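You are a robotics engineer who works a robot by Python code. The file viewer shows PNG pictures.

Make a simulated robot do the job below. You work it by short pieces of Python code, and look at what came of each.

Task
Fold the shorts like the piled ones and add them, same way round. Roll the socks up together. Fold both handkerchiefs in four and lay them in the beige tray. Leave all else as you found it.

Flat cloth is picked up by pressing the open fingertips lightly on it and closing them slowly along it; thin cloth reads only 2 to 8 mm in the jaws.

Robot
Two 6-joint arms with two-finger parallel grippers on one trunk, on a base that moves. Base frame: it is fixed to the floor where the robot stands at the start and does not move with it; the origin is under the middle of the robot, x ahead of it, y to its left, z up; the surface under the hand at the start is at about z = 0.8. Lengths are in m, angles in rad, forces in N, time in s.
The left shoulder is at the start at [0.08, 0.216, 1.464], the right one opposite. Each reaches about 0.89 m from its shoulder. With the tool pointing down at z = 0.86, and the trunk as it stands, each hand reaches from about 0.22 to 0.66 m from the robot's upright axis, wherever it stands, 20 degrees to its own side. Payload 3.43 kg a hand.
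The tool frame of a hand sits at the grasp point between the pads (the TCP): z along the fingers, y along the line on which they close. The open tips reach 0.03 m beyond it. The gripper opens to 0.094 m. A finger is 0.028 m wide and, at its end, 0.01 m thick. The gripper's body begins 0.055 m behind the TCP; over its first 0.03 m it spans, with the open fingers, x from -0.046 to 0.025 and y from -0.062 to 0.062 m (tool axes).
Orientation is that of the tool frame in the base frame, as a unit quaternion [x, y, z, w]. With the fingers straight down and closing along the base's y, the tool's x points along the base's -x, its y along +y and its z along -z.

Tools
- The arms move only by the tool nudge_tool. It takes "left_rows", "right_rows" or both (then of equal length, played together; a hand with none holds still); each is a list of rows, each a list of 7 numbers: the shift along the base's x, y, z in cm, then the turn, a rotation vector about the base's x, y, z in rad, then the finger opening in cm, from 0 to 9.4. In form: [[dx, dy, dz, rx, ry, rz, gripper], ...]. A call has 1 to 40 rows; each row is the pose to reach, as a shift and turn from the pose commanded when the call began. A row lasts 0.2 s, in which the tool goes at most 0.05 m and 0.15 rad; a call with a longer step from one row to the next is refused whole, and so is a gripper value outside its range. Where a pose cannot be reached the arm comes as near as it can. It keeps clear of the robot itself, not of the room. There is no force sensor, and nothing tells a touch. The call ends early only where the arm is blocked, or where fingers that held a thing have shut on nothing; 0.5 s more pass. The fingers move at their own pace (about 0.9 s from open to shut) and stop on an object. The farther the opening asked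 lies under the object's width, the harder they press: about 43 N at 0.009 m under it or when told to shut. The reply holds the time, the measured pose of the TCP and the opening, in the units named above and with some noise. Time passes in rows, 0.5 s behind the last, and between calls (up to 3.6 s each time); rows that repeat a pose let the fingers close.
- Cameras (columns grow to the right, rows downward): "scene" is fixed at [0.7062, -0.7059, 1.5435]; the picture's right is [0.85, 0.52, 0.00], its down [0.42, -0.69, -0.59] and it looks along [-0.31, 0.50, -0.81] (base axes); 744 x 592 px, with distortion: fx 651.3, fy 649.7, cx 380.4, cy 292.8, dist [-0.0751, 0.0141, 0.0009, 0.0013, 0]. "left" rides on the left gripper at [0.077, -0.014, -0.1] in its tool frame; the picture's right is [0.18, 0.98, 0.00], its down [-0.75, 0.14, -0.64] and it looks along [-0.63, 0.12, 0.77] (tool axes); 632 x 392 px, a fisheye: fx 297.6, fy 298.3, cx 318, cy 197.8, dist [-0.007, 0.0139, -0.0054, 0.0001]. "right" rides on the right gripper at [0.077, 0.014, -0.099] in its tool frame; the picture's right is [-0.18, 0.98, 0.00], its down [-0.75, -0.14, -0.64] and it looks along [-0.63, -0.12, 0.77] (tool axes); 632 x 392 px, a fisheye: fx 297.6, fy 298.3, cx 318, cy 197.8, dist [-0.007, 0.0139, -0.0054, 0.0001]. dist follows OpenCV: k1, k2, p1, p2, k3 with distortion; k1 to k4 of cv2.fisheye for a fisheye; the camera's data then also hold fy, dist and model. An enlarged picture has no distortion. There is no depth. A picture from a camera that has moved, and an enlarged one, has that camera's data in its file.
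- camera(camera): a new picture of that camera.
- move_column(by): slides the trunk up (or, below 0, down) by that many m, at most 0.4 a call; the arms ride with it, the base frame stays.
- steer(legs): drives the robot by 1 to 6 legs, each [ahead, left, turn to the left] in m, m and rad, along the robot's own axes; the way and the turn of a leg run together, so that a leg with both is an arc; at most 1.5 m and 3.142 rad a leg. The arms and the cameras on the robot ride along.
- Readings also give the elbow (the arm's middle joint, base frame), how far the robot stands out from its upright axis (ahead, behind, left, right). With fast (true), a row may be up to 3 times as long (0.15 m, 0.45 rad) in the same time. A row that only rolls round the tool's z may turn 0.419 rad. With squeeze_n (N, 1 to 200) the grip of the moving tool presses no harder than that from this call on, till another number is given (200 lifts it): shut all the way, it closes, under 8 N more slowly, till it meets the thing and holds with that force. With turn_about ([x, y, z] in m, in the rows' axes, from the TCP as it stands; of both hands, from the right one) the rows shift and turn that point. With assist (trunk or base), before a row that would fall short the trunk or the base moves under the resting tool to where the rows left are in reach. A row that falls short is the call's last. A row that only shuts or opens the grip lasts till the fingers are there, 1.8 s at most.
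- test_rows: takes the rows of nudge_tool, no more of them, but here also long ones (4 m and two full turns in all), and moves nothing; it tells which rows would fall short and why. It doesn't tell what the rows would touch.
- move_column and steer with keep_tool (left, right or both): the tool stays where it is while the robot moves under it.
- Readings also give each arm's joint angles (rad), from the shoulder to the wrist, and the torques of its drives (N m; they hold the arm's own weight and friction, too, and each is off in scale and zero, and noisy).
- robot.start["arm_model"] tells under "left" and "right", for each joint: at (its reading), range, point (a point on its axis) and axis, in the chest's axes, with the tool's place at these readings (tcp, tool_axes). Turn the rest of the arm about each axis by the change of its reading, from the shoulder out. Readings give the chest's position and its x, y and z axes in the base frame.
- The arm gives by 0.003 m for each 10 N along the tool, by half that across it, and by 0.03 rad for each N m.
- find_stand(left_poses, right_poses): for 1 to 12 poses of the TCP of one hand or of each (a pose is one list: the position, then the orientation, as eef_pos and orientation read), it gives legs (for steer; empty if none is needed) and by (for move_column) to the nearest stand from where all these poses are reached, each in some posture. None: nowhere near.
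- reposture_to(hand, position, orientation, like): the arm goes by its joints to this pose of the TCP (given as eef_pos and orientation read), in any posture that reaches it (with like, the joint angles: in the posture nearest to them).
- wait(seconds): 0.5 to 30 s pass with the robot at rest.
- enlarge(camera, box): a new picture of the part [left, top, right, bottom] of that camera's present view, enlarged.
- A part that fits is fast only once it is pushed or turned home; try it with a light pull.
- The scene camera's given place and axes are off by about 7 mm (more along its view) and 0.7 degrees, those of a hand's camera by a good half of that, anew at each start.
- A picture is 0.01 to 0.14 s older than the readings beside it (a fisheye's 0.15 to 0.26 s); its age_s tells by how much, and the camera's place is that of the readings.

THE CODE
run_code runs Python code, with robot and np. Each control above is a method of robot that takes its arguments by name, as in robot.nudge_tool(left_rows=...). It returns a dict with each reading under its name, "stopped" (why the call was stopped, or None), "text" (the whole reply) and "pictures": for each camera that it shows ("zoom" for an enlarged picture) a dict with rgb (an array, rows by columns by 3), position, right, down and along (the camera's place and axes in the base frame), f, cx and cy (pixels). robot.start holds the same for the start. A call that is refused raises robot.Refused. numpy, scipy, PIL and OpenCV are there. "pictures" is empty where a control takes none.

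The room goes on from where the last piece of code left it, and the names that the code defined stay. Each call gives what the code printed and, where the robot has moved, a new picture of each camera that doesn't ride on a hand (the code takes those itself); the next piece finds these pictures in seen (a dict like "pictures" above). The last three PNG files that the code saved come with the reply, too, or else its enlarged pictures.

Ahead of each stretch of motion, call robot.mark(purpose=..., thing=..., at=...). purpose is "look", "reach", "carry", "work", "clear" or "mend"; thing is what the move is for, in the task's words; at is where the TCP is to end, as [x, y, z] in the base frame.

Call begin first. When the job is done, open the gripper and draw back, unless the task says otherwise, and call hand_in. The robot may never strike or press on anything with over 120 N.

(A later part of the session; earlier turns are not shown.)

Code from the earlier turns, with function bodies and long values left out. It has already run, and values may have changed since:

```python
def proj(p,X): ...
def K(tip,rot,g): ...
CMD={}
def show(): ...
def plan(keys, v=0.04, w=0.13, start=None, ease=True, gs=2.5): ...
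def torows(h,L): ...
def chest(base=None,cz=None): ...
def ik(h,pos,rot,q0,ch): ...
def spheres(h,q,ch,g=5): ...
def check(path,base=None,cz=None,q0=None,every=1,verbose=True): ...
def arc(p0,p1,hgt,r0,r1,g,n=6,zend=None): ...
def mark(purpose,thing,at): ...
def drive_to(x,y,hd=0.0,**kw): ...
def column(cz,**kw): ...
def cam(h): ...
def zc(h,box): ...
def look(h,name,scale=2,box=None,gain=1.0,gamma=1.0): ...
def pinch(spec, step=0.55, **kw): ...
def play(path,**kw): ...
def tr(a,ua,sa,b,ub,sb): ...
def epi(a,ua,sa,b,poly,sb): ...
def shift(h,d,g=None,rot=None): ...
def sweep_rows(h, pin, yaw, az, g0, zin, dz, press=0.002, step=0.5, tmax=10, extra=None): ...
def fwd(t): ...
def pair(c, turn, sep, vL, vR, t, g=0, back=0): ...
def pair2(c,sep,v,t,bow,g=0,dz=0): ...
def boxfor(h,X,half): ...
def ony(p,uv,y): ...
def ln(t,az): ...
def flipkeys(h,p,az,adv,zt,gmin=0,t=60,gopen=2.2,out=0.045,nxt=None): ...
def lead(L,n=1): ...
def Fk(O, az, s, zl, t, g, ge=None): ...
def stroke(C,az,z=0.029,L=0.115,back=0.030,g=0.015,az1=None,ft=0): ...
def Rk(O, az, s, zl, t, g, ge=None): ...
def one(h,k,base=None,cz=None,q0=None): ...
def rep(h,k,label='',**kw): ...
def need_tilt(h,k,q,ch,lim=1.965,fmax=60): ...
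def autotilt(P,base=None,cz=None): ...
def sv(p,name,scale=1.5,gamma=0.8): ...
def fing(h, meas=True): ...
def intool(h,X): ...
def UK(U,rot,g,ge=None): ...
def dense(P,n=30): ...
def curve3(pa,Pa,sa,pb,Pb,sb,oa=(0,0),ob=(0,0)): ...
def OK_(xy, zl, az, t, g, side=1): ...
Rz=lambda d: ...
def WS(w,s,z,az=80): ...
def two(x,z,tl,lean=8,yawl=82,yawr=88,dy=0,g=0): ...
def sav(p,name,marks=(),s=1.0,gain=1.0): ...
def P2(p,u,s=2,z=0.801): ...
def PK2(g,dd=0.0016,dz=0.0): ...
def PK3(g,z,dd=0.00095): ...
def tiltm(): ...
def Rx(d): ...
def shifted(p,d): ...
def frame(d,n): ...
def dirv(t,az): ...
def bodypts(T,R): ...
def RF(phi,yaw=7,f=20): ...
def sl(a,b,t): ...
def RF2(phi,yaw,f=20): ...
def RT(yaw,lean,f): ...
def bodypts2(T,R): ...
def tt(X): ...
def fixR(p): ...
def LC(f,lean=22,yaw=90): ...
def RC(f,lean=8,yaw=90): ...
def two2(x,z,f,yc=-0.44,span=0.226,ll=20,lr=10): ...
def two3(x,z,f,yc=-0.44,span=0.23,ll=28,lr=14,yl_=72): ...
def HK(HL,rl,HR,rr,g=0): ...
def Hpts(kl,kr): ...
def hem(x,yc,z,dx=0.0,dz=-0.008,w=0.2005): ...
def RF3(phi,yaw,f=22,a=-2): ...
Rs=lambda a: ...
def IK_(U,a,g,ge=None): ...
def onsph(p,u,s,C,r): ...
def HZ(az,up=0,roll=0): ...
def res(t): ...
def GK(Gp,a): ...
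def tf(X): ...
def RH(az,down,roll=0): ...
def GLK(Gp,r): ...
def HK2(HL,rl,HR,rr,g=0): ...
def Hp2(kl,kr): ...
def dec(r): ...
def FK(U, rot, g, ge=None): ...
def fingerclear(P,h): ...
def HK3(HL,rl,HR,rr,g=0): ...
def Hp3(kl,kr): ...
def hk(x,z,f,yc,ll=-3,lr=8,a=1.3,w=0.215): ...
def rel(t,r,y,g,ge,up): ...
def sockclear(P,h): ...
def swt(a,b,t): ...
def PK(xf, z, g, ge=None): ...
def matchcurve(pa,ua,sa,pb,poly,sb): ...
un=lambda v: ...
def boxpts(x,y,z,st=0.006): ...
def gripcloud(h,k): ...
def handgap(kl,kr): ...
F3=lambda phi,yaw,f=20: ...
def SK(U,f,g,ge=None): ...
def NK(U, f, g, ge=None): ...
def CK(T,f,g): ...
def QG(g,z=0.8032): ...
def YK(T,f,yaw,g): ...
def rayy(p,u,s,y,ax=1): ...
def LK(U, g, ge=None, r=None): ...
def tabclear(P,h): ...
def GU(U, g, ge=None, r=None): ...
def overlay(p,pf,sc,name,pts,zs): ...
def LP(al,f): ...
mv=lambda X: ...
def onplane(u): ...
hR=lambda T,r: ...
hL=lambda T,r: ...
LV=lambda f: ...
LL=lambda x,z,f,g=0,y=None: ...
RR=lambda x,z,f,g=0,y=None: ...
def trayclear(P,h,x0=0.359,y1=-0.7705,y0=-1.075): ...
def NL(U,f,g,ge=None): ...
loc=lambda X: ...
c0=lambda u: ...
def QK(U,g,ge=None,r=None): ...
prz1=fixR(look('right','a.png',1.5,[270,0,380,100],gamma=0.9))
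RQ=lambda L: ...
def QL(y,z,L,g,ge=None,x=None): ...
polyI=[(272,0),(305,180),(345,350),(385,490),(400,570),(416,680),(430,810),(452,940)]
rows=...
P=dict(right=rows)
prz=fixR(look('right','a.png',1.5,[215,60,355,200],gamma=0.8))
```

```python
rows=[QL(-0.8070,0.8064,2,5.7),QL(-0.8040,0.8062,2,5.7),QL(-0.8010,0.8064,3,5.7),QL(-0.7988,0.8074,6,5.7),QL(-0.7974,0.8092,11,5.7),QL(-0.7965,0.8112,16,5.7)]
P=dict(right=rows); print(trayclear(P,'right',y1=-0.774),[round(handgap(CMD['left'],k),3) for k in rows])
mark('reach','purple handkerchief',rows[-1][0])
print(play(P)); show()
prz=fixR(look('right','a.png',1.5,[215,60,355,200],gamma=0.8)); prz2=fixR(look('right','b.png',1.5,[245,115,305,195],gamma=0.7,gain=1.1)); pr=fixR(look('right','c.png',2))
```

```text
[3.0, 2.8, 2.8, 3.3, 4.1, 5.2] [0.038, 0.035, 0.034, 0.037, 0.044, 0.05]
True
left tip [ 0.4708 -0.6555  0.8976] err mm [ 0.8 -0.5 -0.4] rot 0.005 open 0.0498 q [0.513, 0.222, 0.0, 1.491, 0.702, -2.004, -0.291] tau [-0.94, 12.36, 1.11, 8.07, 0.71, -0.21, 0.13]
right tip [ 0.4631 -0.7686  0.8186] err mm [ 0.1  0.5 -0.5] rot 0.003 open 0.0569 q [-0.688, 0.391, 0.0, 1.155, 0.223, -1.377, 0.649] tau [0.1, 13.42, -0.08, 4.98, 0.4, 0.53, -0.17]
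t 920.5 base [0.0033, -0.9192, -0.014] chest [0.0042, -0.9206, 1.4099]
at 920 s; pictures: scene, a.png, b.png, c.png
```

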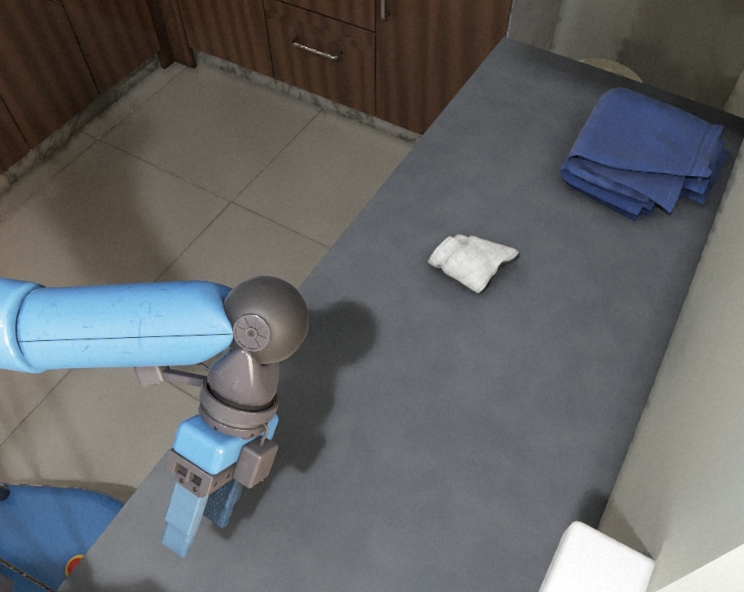

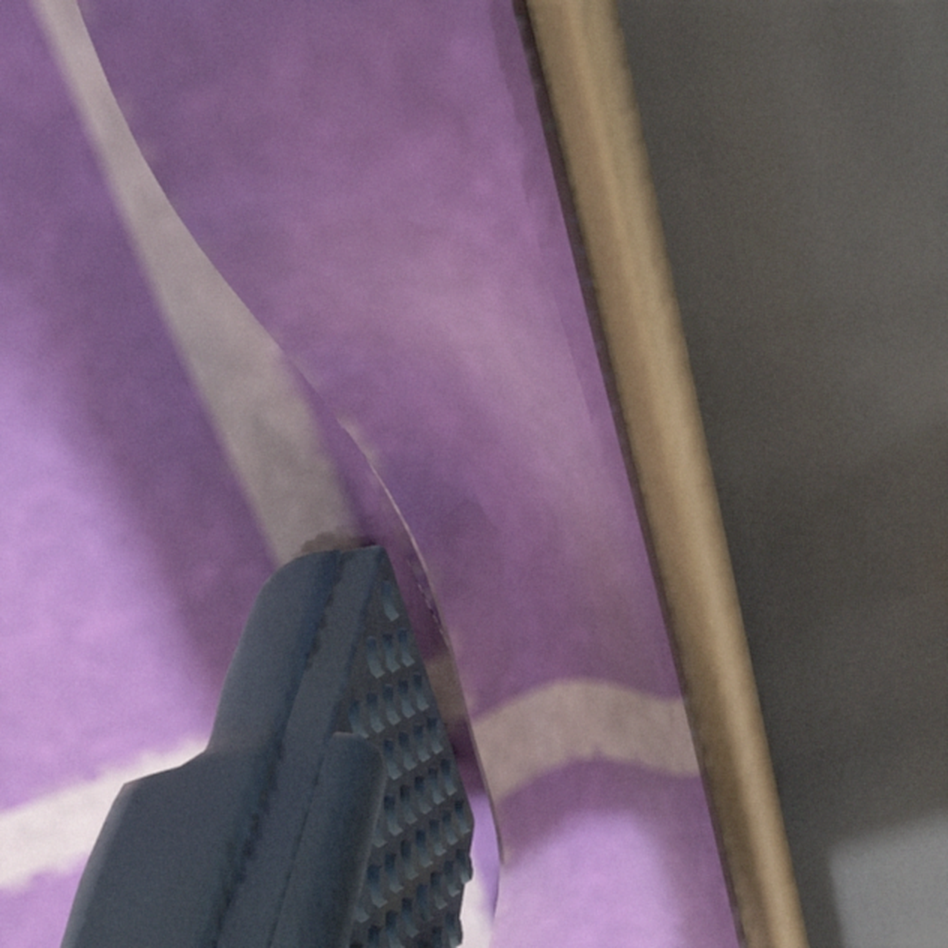

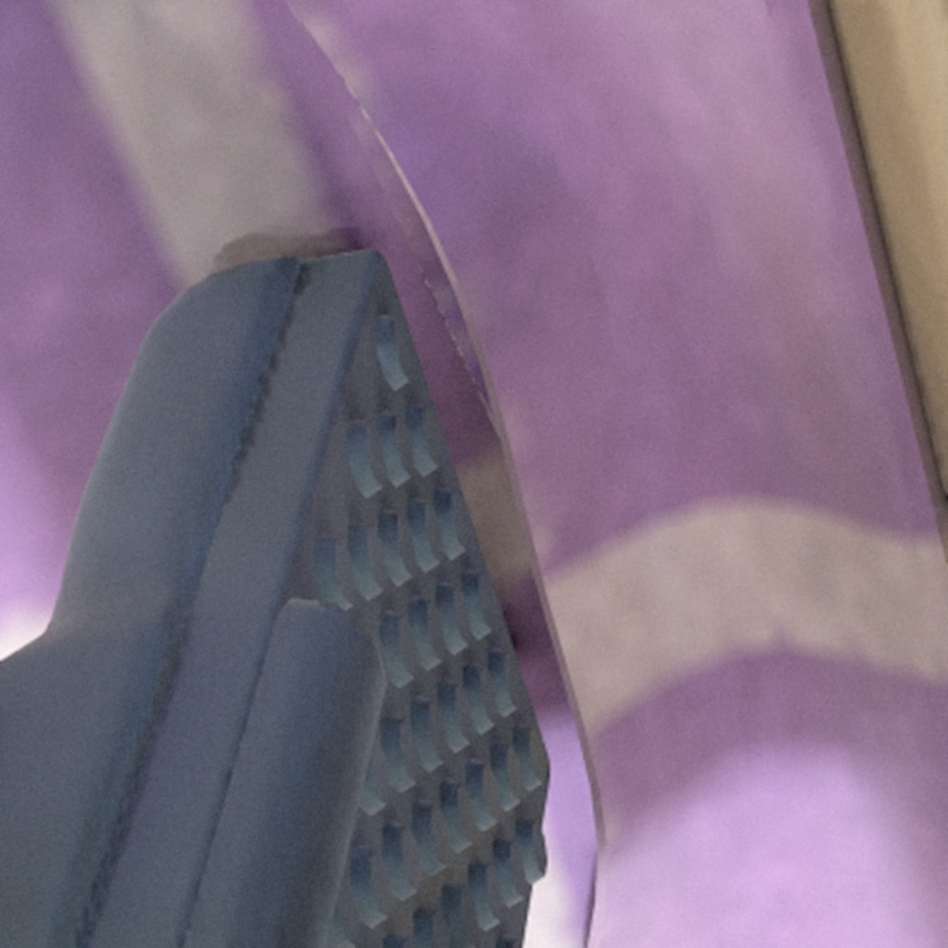

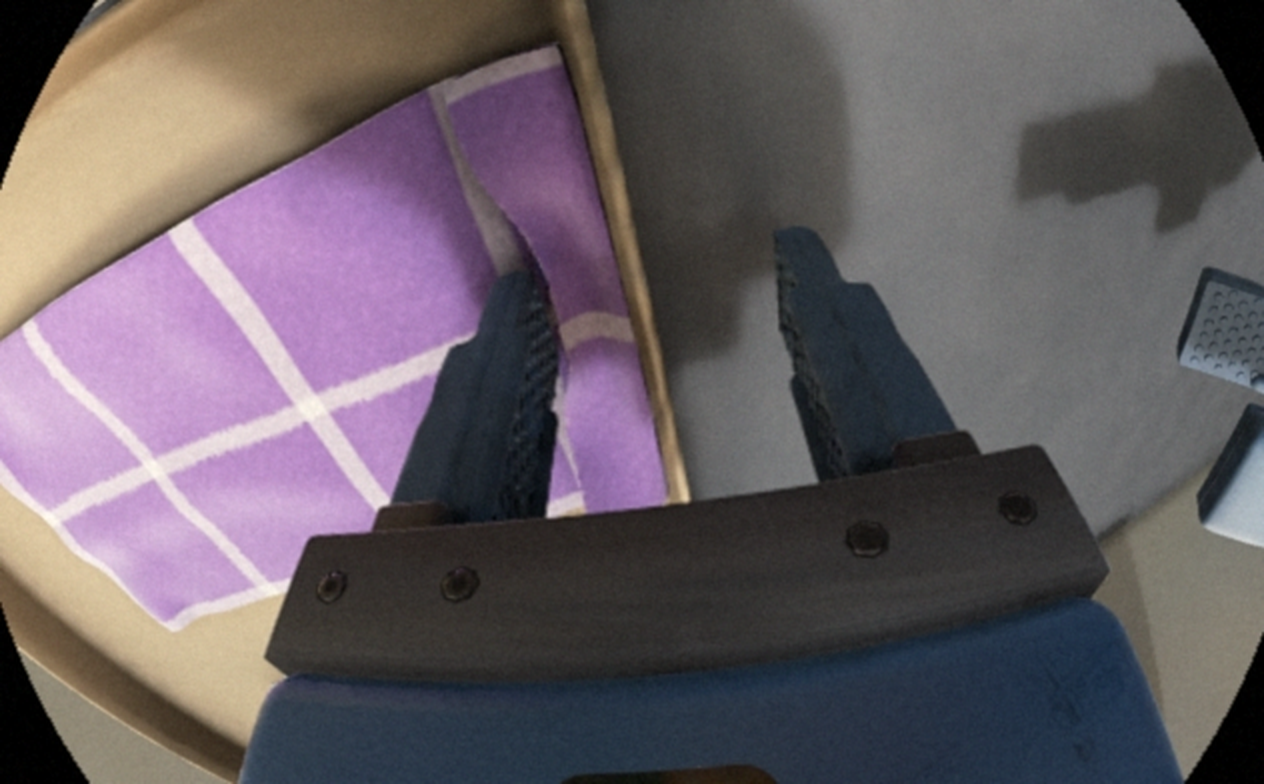

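```python
rows=[QL(-0.7957,0.8130,22,5.7),QL(-0.7948,0.8150,28,5.6),QL(-0.7938,0.8170,34,5.2),QL(-0.7930,0.8185,40,4.8),QL(-0.7925,0.8195,44,4.4)]
P=dict(right=rows); print(trayclear(P,'right',y1=-0.774))
mark('reach','purple handkerchief',rows[-1][0])
print(play(P)); show()
prz=fixR(look('right','a.png',1.5,[215,60,375,220],gamma=0.8)); prz2=fixR(look('right','b.png',1.5,[255,115,325,205],gamma=0.7,gain=1.1)); pr=fixR(look('right','c.png',2))
```

```text
[5.9, 6.8, 7.8, 8.4, 8.9]
True
left tip [ 0.4708 -0.6553  0.8975] err mm [ 0.8 -0.3 -0.5] rot 0.005 open 0.0498 q [0.513, 0.222, 0.0, 1.491, 0.702, -2.004, -0.291] tau [-0.88, 12.37, 1.16, 8.01, 0.75, -0.23, 0.18]
right tip [ 0.4635 -0.7761  0.8342] err mm [ 0.5  0.5 -0.5] rot 0.002 open 0.0438 q [-0.494, 0.225, 0.0, 1.267, 0.73, -1.185, 0.302] tau [-0.09, 11.27, -0.27, 4.67, 0.88, 0.48, -0.14]
t 921.9 base [0.0033, -0.9192, -0.014] chest [0.0042, -0.9202, 1.4099]
at 922 s; pictures: scene, a.png, b.png, c.png
```

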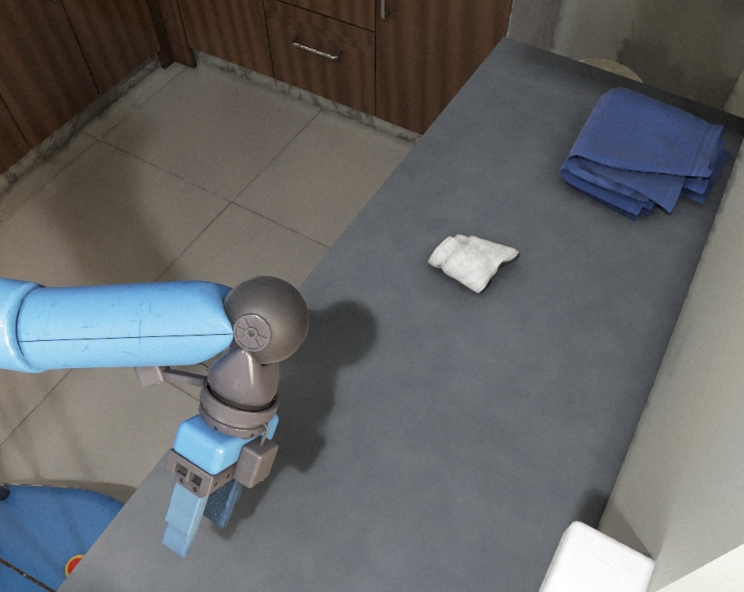

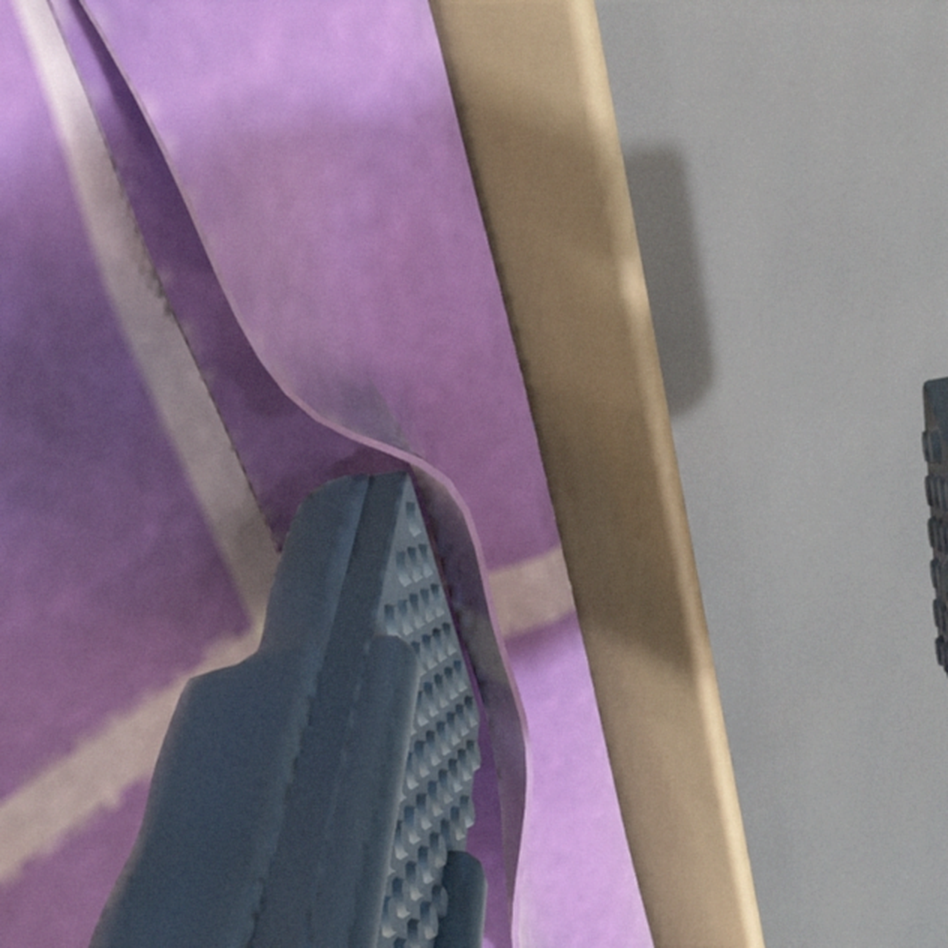

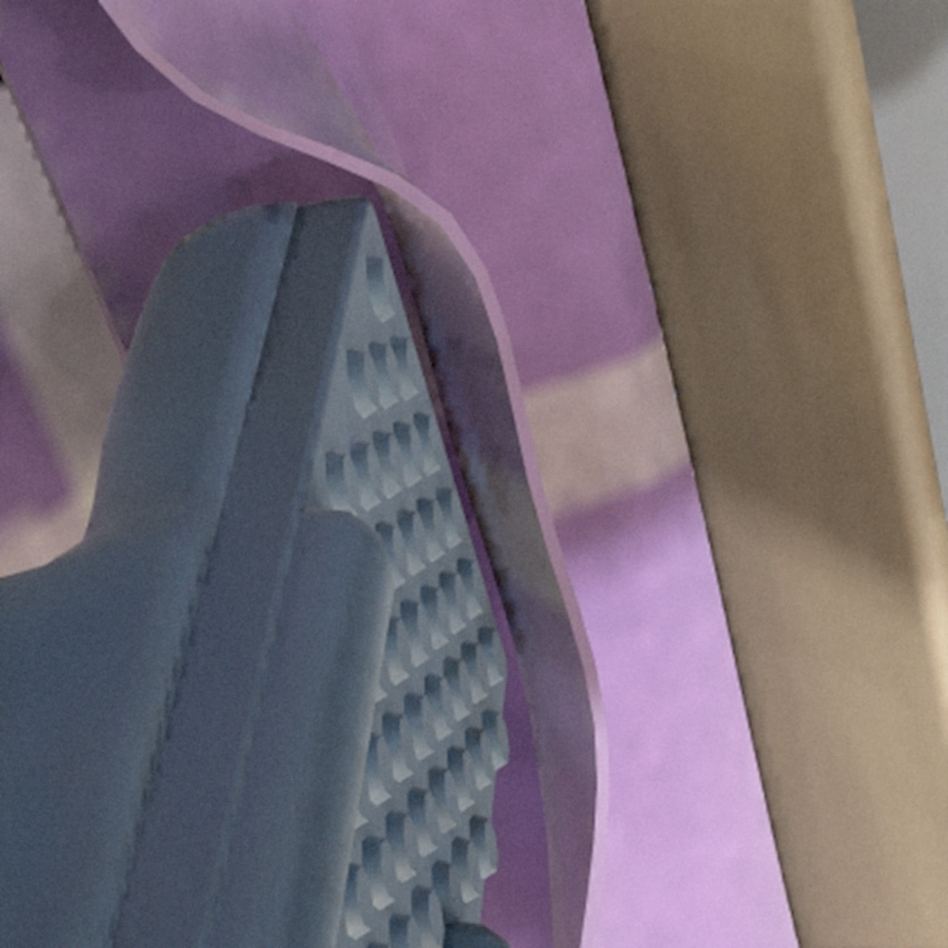

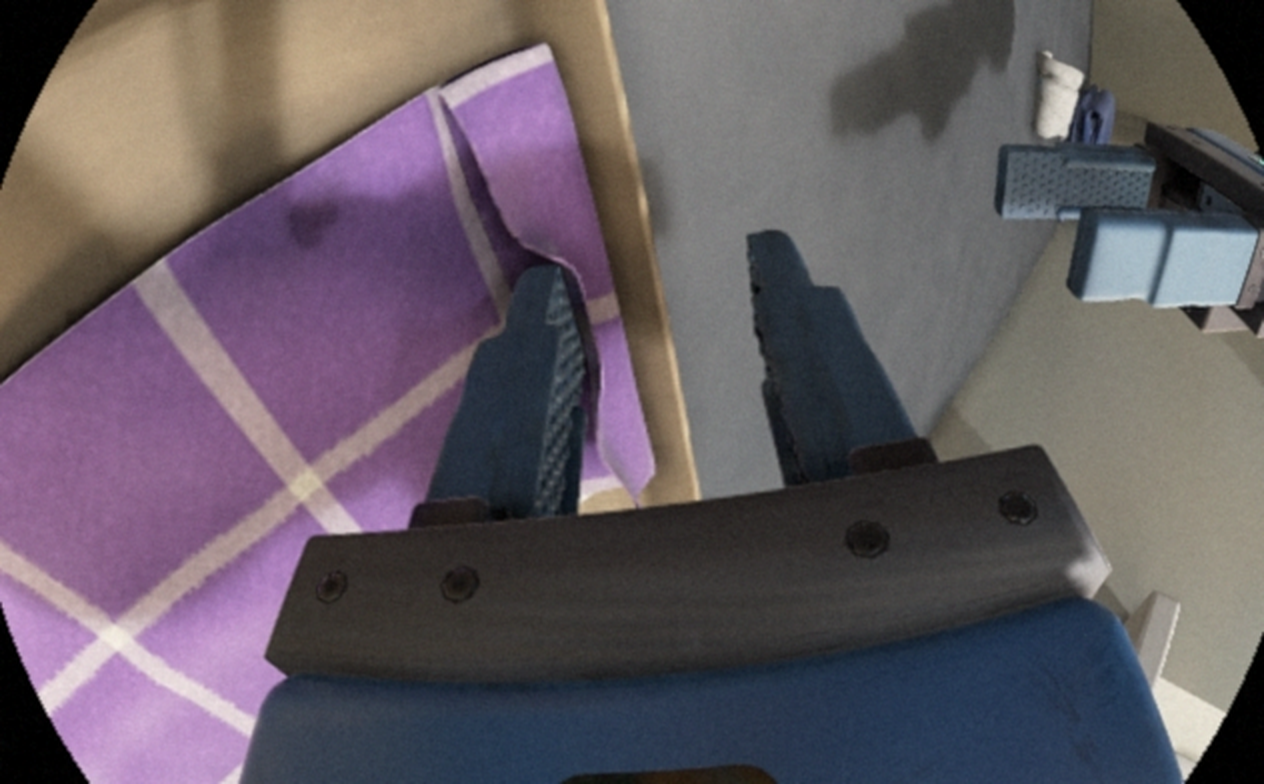

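```python
kr=[QL(-0.7925,0.8205,45,4.4,x=0.445),QL(-0.792,0.8225,46,4.4,x=0.428),QL(-0.7895,0.828,46,4.4,x=0.422),QL(-0.7865,0.8335,46,4.4,x=0.421)]
P=plan(dict(right=kr),v=[0.007,0.007,0.004,0.004],w=0.1); print(len(P['right']),trayclear(P,'right',y1=-0.774))
mark('mend','purple handkerchief',kr[-1][0])
print(play(P)); show()
prz=fixR(look('right','a.png',1.5,[215,80,395,260],gamma=0.8)); pr=fixR(look('right','c.png',2)); pl=look('left','b.png',2,gain=0.9)
```

```text
10 [8.9, 9.2, 9.7, 10.2, 10.9, 12.1, 12.8, 11.4, 9.6, 8.5]
True
left tip [ 0.4708 -0.6552  0.8975] err mm [ 0.8 -0.2 -0.5] rot 0.005 open 0.0498 q [0.513, 0.222, 0.0, 1.491, 0.702, -2.004, -0.291] tau [-0.81, 12.62, 0.99, 7.81, 0.73, -0.2, 0.17]
right tip [ 0.4211 -0.7706  0.8484] err mm [ 0.1  0.6 -1. ] rot 0.004 open 0.0438 q [-0.543, 0.11, 0.0, 1.445, 0.735, -1.189, 0.375] tau [-0.11, 8.97, -0.21, 5.13, 0.84, 0.41, -0.11]
t 924.3 base [0.0033, -0.9191, -0.014] chest [0.0043, -0.9201, 1.4099]
at 924 s; pictures: scene, a.png, c.png, b.png
```

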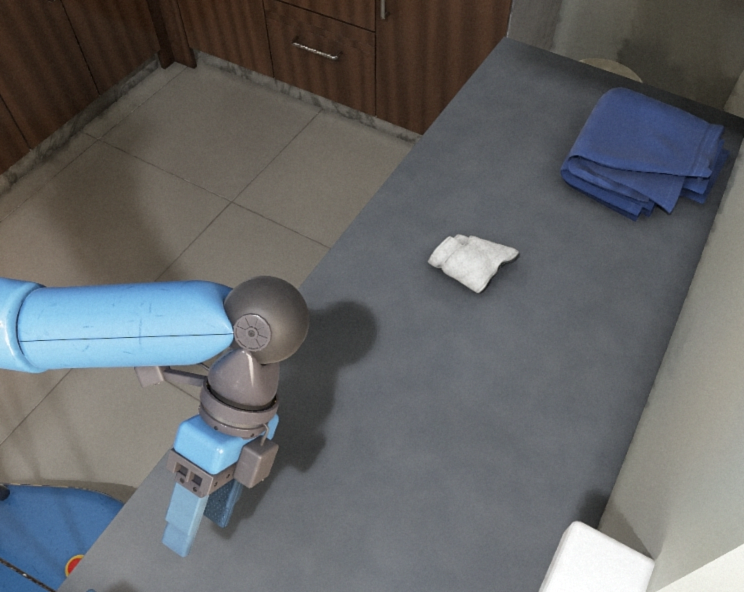

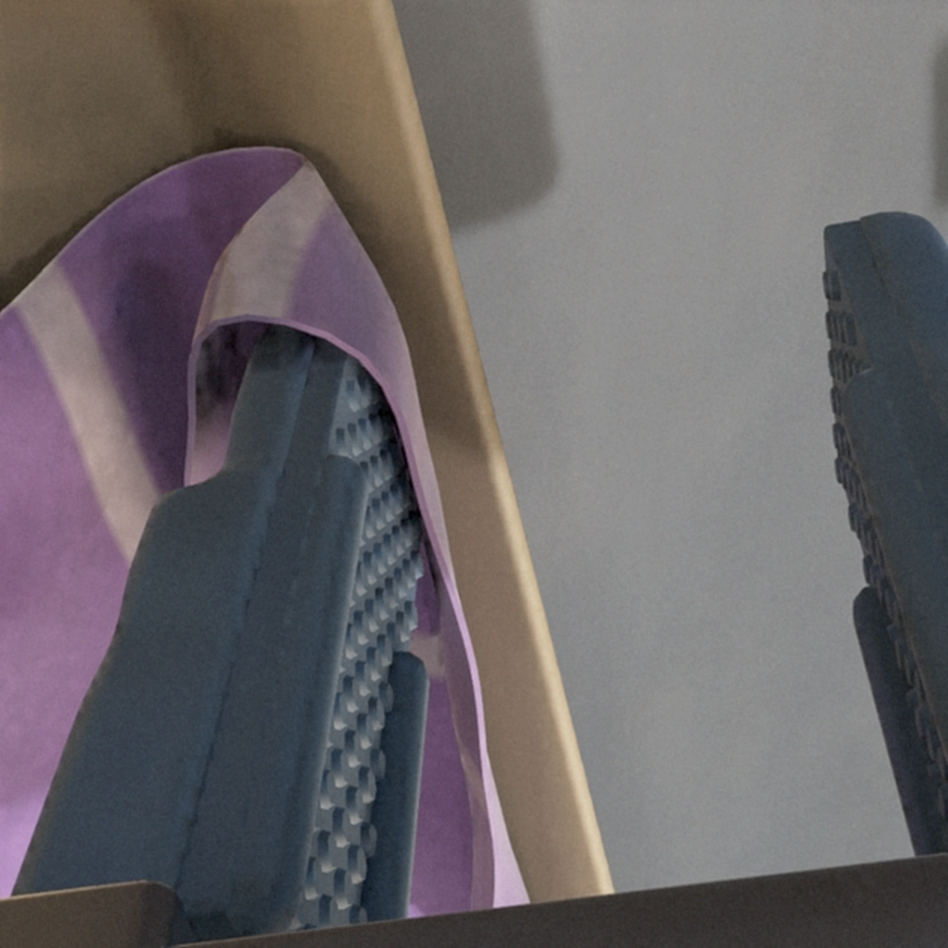

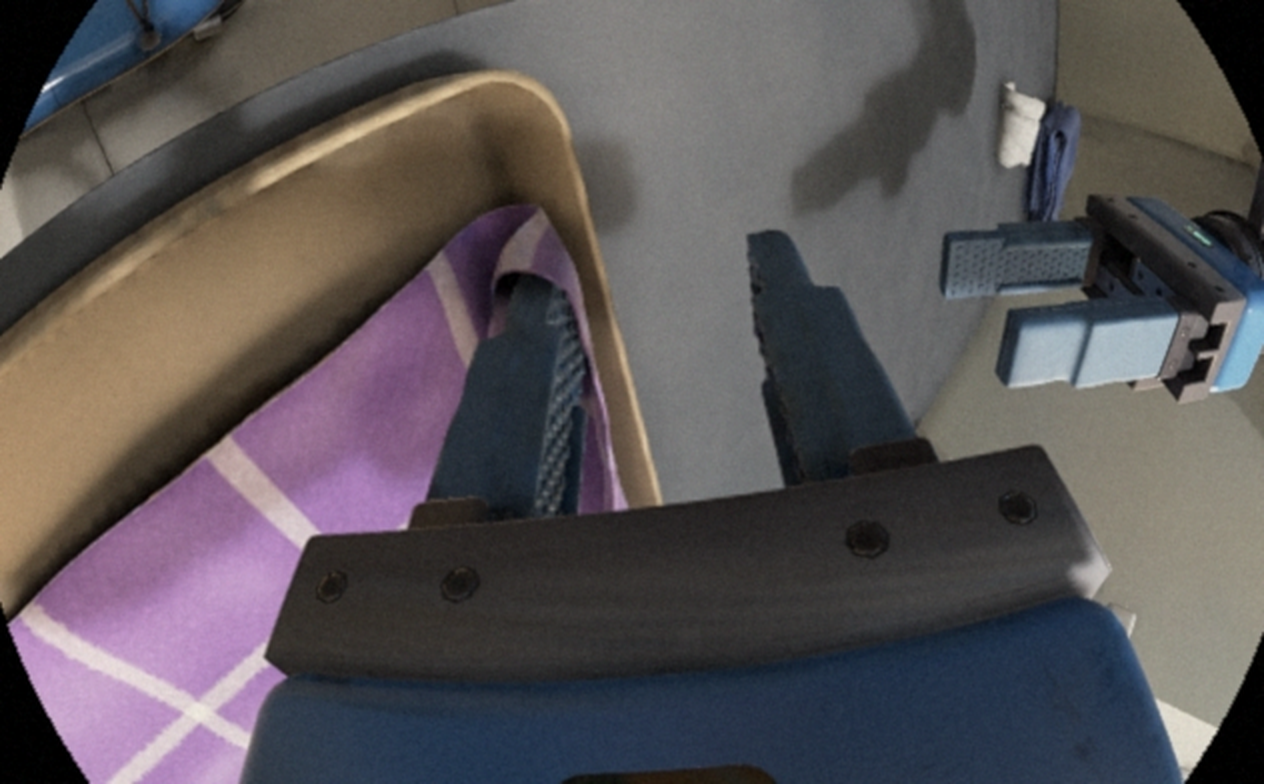

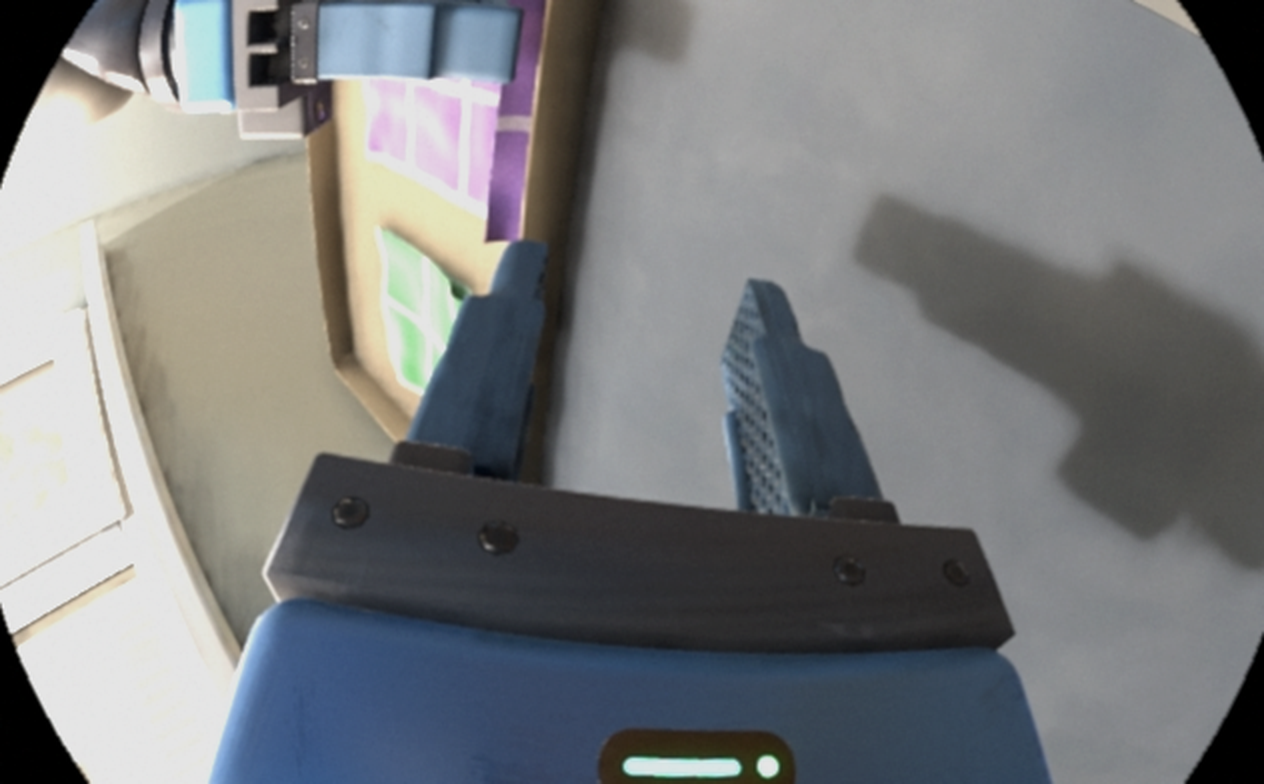

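```python
for nm,X in dict(inner_flat=(0.467,-0.806,0.81),inner_half=(0.467,-0.803,0.822),inner_up=(0.467,-0.795,0.833),near44=(0.44,-0.806,0.81),far_flat=(0.53,-0.806,0.813)).items(): print(nm,np.round(proj(pr,X)*2),np.round(proj(pl,X)*2))
plz=look('left','b.png',1.5,[200,0,310,135],gain=1.0,gamma=0.8)
prz=fixR(look('right','a.png',1.5,[210,130,340,265],gamma=0.75))
for nm,u,x in (('outer mid',(497,123),0.466),('outer far',(486,241),0.53)): print(nm,[np.round(rayy(pl,u,2,xx,0),4).tolist() for xx in (x-0.005,x,x+0.005)])
```

```text
inner_flat [517. 447.] [529. 114.]
inner_half [547. 457.] [514. 117.]
inner_up [589. 456.] [505. 124.]
near44 [488. 382.] [536.  62.]
far_flat [574. 563.] [513. 227.]
outer mid [[0.461, -0.7796, 0.8496], [0.466, -0.7944, 0.8382], [0.471, -0.8093, 0.8269]]
outer far [[0.525, -0.7917, 0.8415], [0.53, -0.7998, 0.8353], [0.535, -0.8079, 0.8292]]
at 924 s; pictures: b.png, a.png
```

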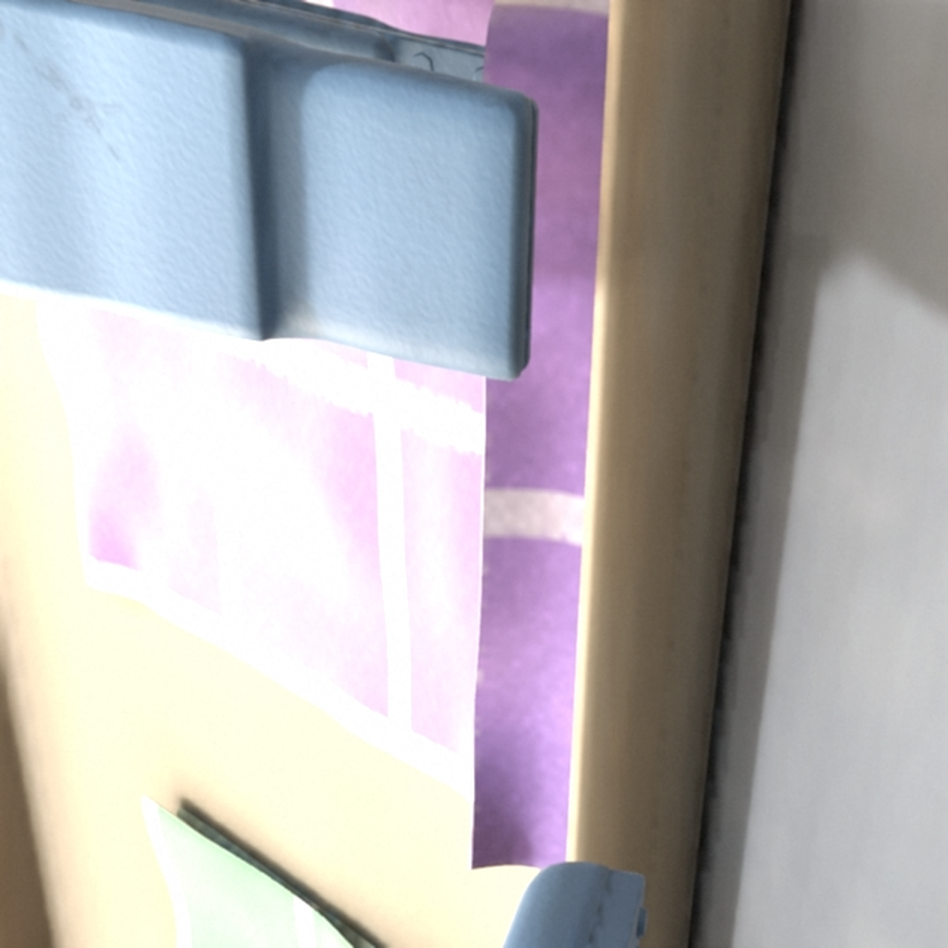

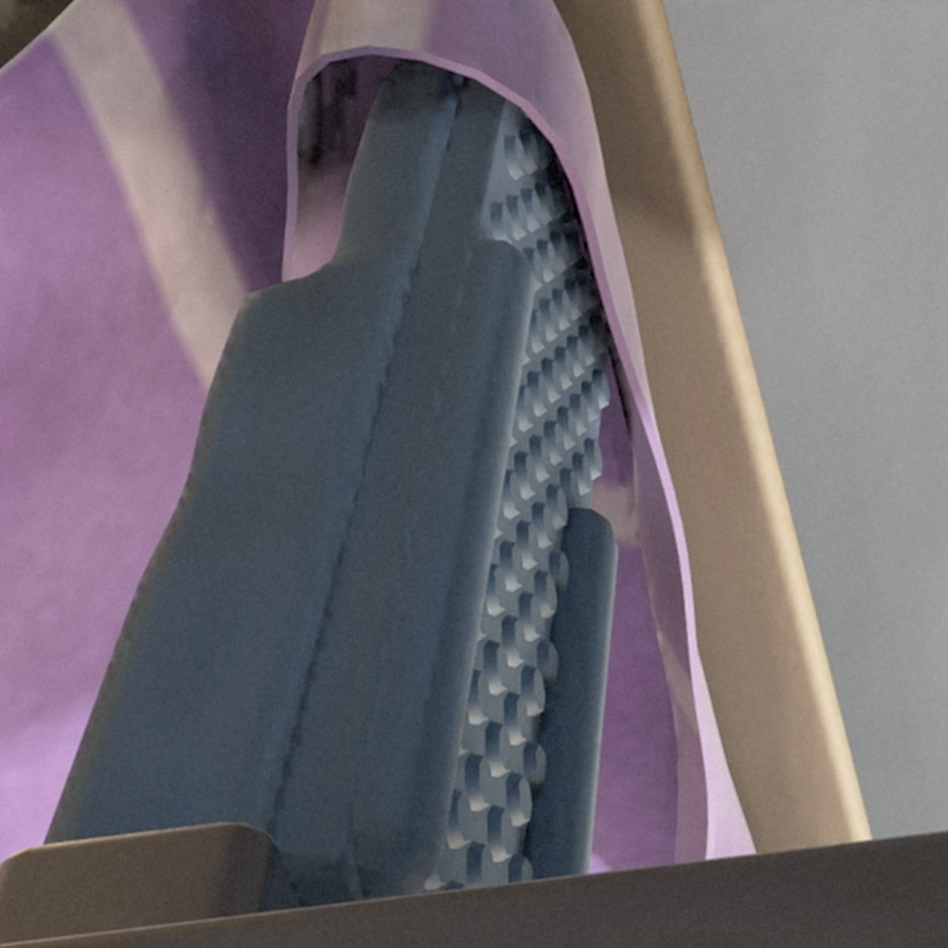

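```python
gsq=[3.7,3.0,2.3,1.6,0.9,0.0,0.0,0.0]; ges=[4.05,3.35,2.65,1.95,1.25,0.6,0.25,0.2]
rows=[QL(-0.7865+0.0001*i,0.8335+0.0002*i,46,g,ge,x=0.421) for i,(g,ge) in enumerate(zip(gsq,ges))]
print(trayclear(dict(right=[(k[0],k[1],ge) for k,ge in zip(rows,ges)]),'right',y1=-0.774))
mark('mend','purple handkerchief',rows[-1][0])
print(play(dict(right=rows))); show()
prz=fixR(look('right','a.png',1.5,[215,80,395,260],gamma=0.8))
rH=RT(0,-8,16)
kr=[K((0.4225,-0.7855,0.847),RT(0,-32,6),0),K((0.427,-0.789,0.866),rH,0)]
P=plan(dict(right=kr),v=0.008,w=0.1); print(len(P['right']),trayclear(P,'right',y1=-0.774)); q=check(P,every=3); print([round(handgap(CMD['left'],k),3) for k in P['right']])
```

```text
[8.5, 8.4, 8.3, 8.2, 7.3, 4.8, 5.3, 5.4]
True
left tip [ 0.4709 -0.6552  0.8975] err mm [ 0.9 -0.2 -0.5] rot 0.005 open 0.0498 q [0.513, 0.222, 0.0, 1.491, 0.702, -2.004, -0.291] tau [-0.91, 12.5, 1.28, 7.97, 0.76, -0.2, 0.12]
right tip [ 0.4215 -0.7842  0.8352] err mm [ 0.5  0.9 -0.4] rot 0.005 open 0.0016 q [-0.511, 0.098, 0.0, 1.419, 0.756, -1.18, 0.321] tau [0.07, 8.55, -0.07, 5.1, 0.78, 0.44, -0.11]
t 925.9 base [0.0033, -0.9192, -0.014] chest [0.0043, -0.9201, 1.4099]
8 [6.3, 8.6, 11.7, 15.0, 18.5, 22.1, 25.7, 27.4]
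 0 | r [-0.53  0.09  1.46  0.68 -1.19  0.38] e0.000 wall0.344 sill0.30 tab0.062 | gap 0.126
 3 | r [-0.68  0.11  1.59  0.28 -1.30  0.67] e0.000 wall0.356 sill0.31 tab0.100 | gap 0.110
 6 | r [-0.83  0.17  1.60 -0.06 -1.46  0.83] e0.000 wall0.367 sill0.31 tab0.129 | gap 0.092
 7 | r [-0.86  0.19  1.59 -0.12 -1.49  0.85] e0.000 wall0.369 sill0.32 tab0.134 | gap 0.089
[0.116, 0.111, 0.104, 0.096, 0.088, 0.081, 0.074, 0.071]
at 926 s; pictures: scene, a.png
```

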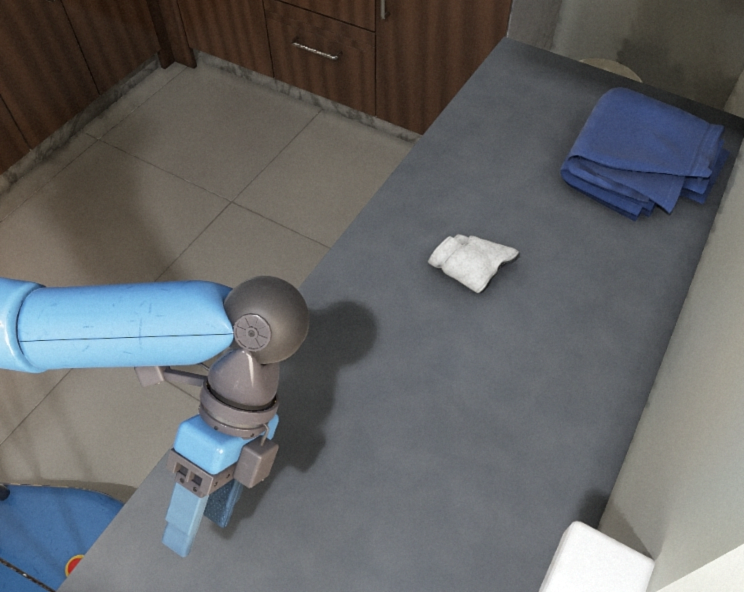

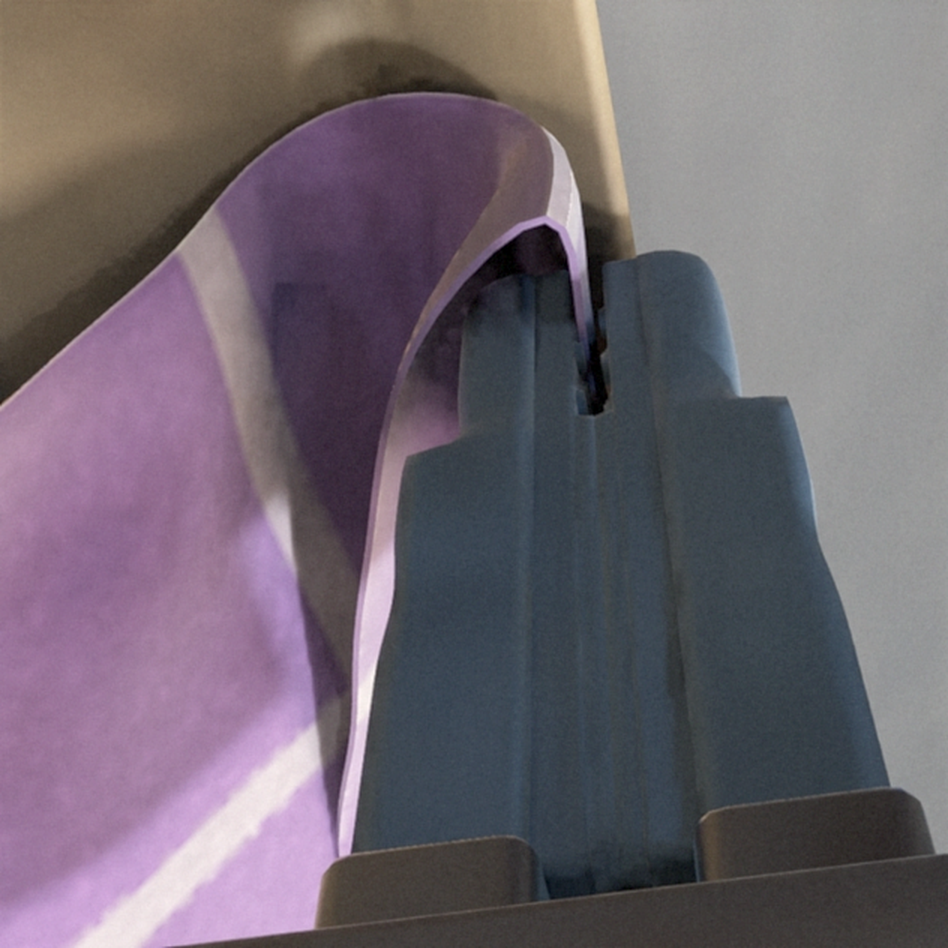

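```python
mark('mend','purple handkerchief',kr[-1][0])
print(play(P)); show()
robot.wait(seconds=0.5)
pr=fixR(look('right','c.png',2)); pl=look('left','b.png',2,gain=0.9); plz=look('left','a.png',1.5,[170,0,330,160],gain=1.0,gamma=0.85)
```

```text
True
left tip [ 0.4709 -0.6552  0.8975] err mm [ 0.9 -0.2 -0.5] rot 0.005 open 0.0498 q [0.513, 0.222, 0.0, 1.491, 0.702, -2.004, -0.291] tau [-0.73, 12.27, 1.16, 7.82, 0.77, -0.24, 0.11]
right tip [ 0.4276 -0.7883  0.8659] err mm [ 0.6  0.7 -0.1] rot 0.004 open 0.0016 q [-0.859, 0.194, 0.0, 1.583, -0.113, -1.487, 0.853] tau [0.66, 10.12, -0.15, 5.06, -0.09, 0.68, -0.22]
t 928.1 base [0.0033, -0.9191, -0.014] chest [0.0043, -0.9201, 1.4099]
at 929 s; pictures: scene, c.png, b.png, a.png
```

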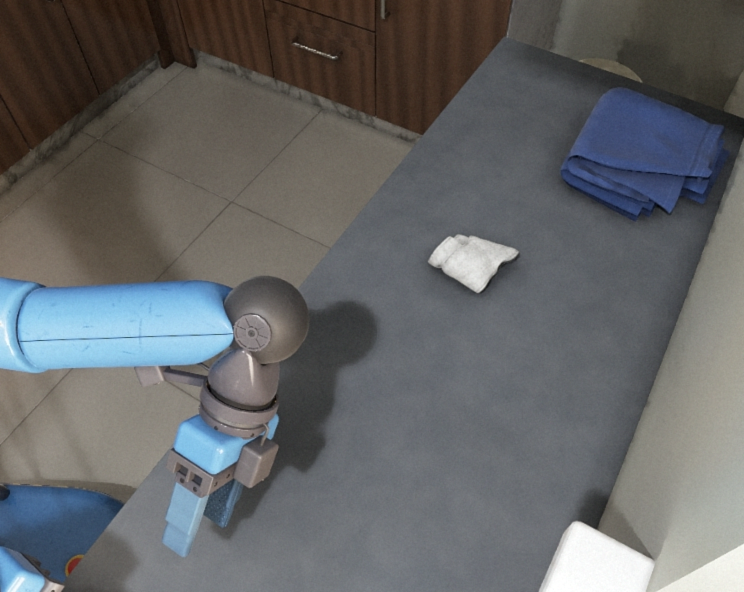

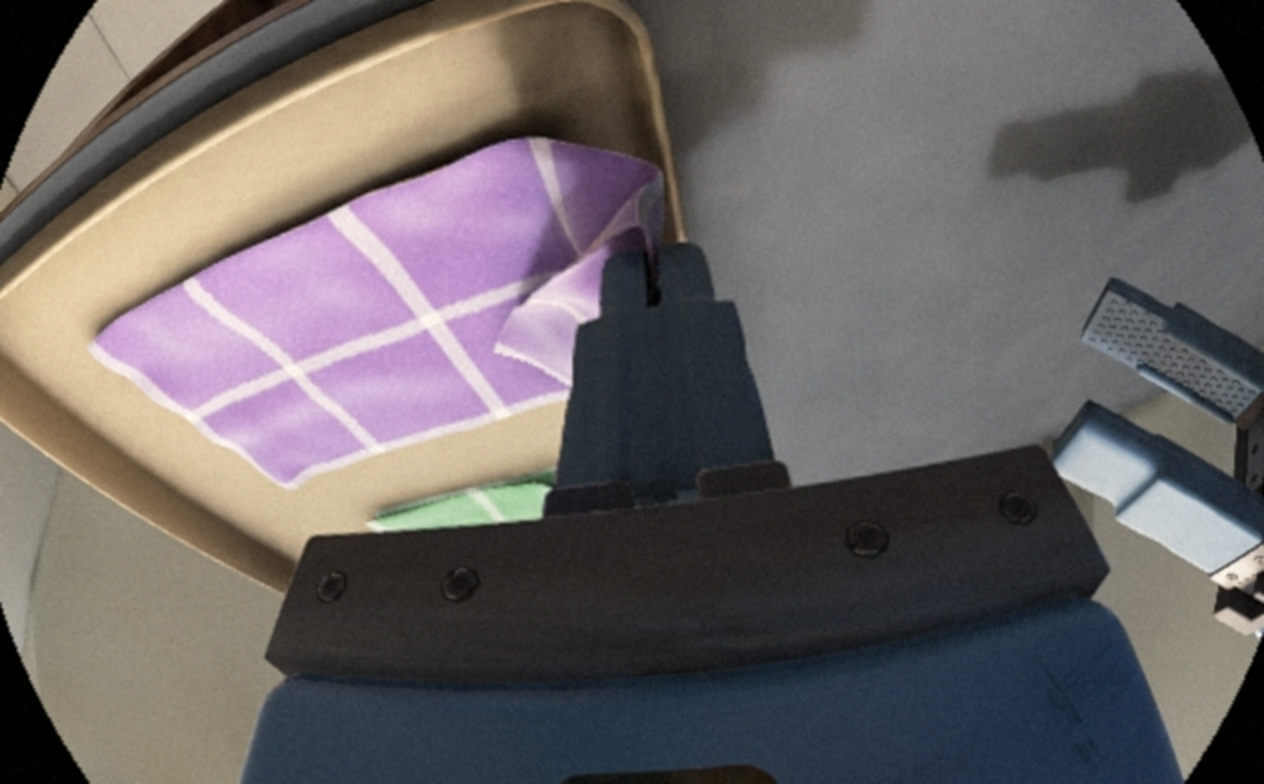

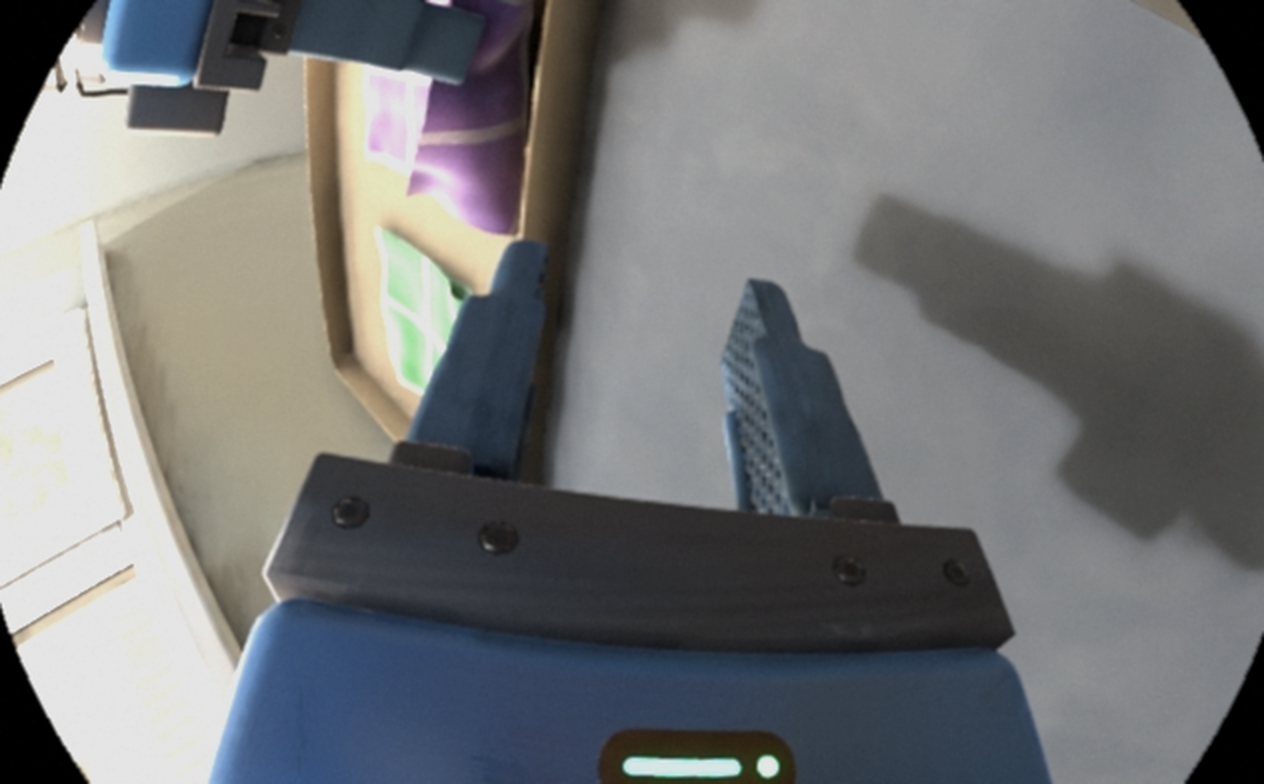

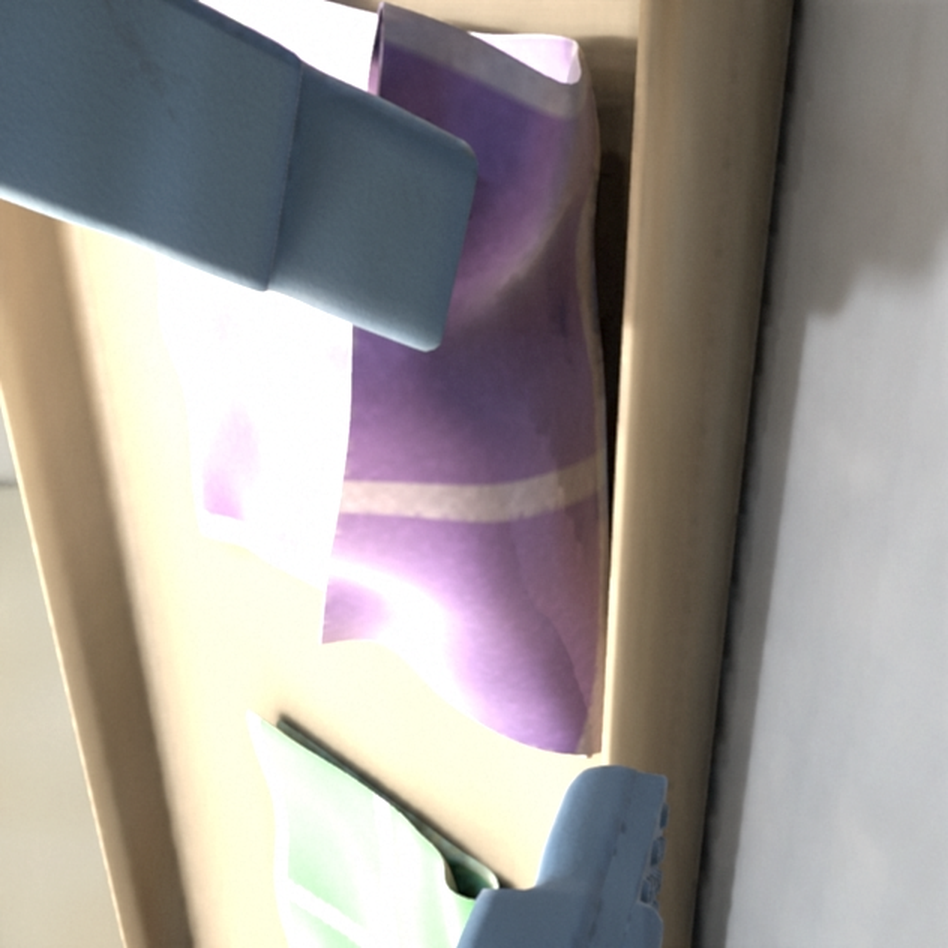

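```python
prz=fixR(look('right','a.png',1.5,[235,85,345,205],gamma=1.0))
print('far corner',tr(pr,(496,350),2,plz,(323,642),1.5))
print('stripe end',tr(pr,(519,307),2,plz,(342,497),1.5))
print('tube corner',tr(pr,(640,228),2,plz,(381,5),1.5))
print('right end',P2(pr,(90,346),2,0.809),P2(pr,(195,417),2,0.807),P2(pr,(290,488),2,0.807))
print('centre',P2(pr,(432,320),2,0.805))
```

```text
far corner (array([ 0.5046, -0.854 ,  0.8309]), np.float64(0.0253))
stripe end (array([ 0.4697, -0.835 ,  0.8392]), np.float64(0.0195))
tube corner (array([ 0.4009, -0.7891,  0.8697]), np.float64(0.0002))
right end [ 0.4106 -1.0157  0.809 ] [ 0.4742 -1.0059  0.807 ] [ 0.5507 -1.0032  0.807 ]
centre [ 0.4688 -0.8708  0.805 ]
at 929 s; pictures: a.png
```

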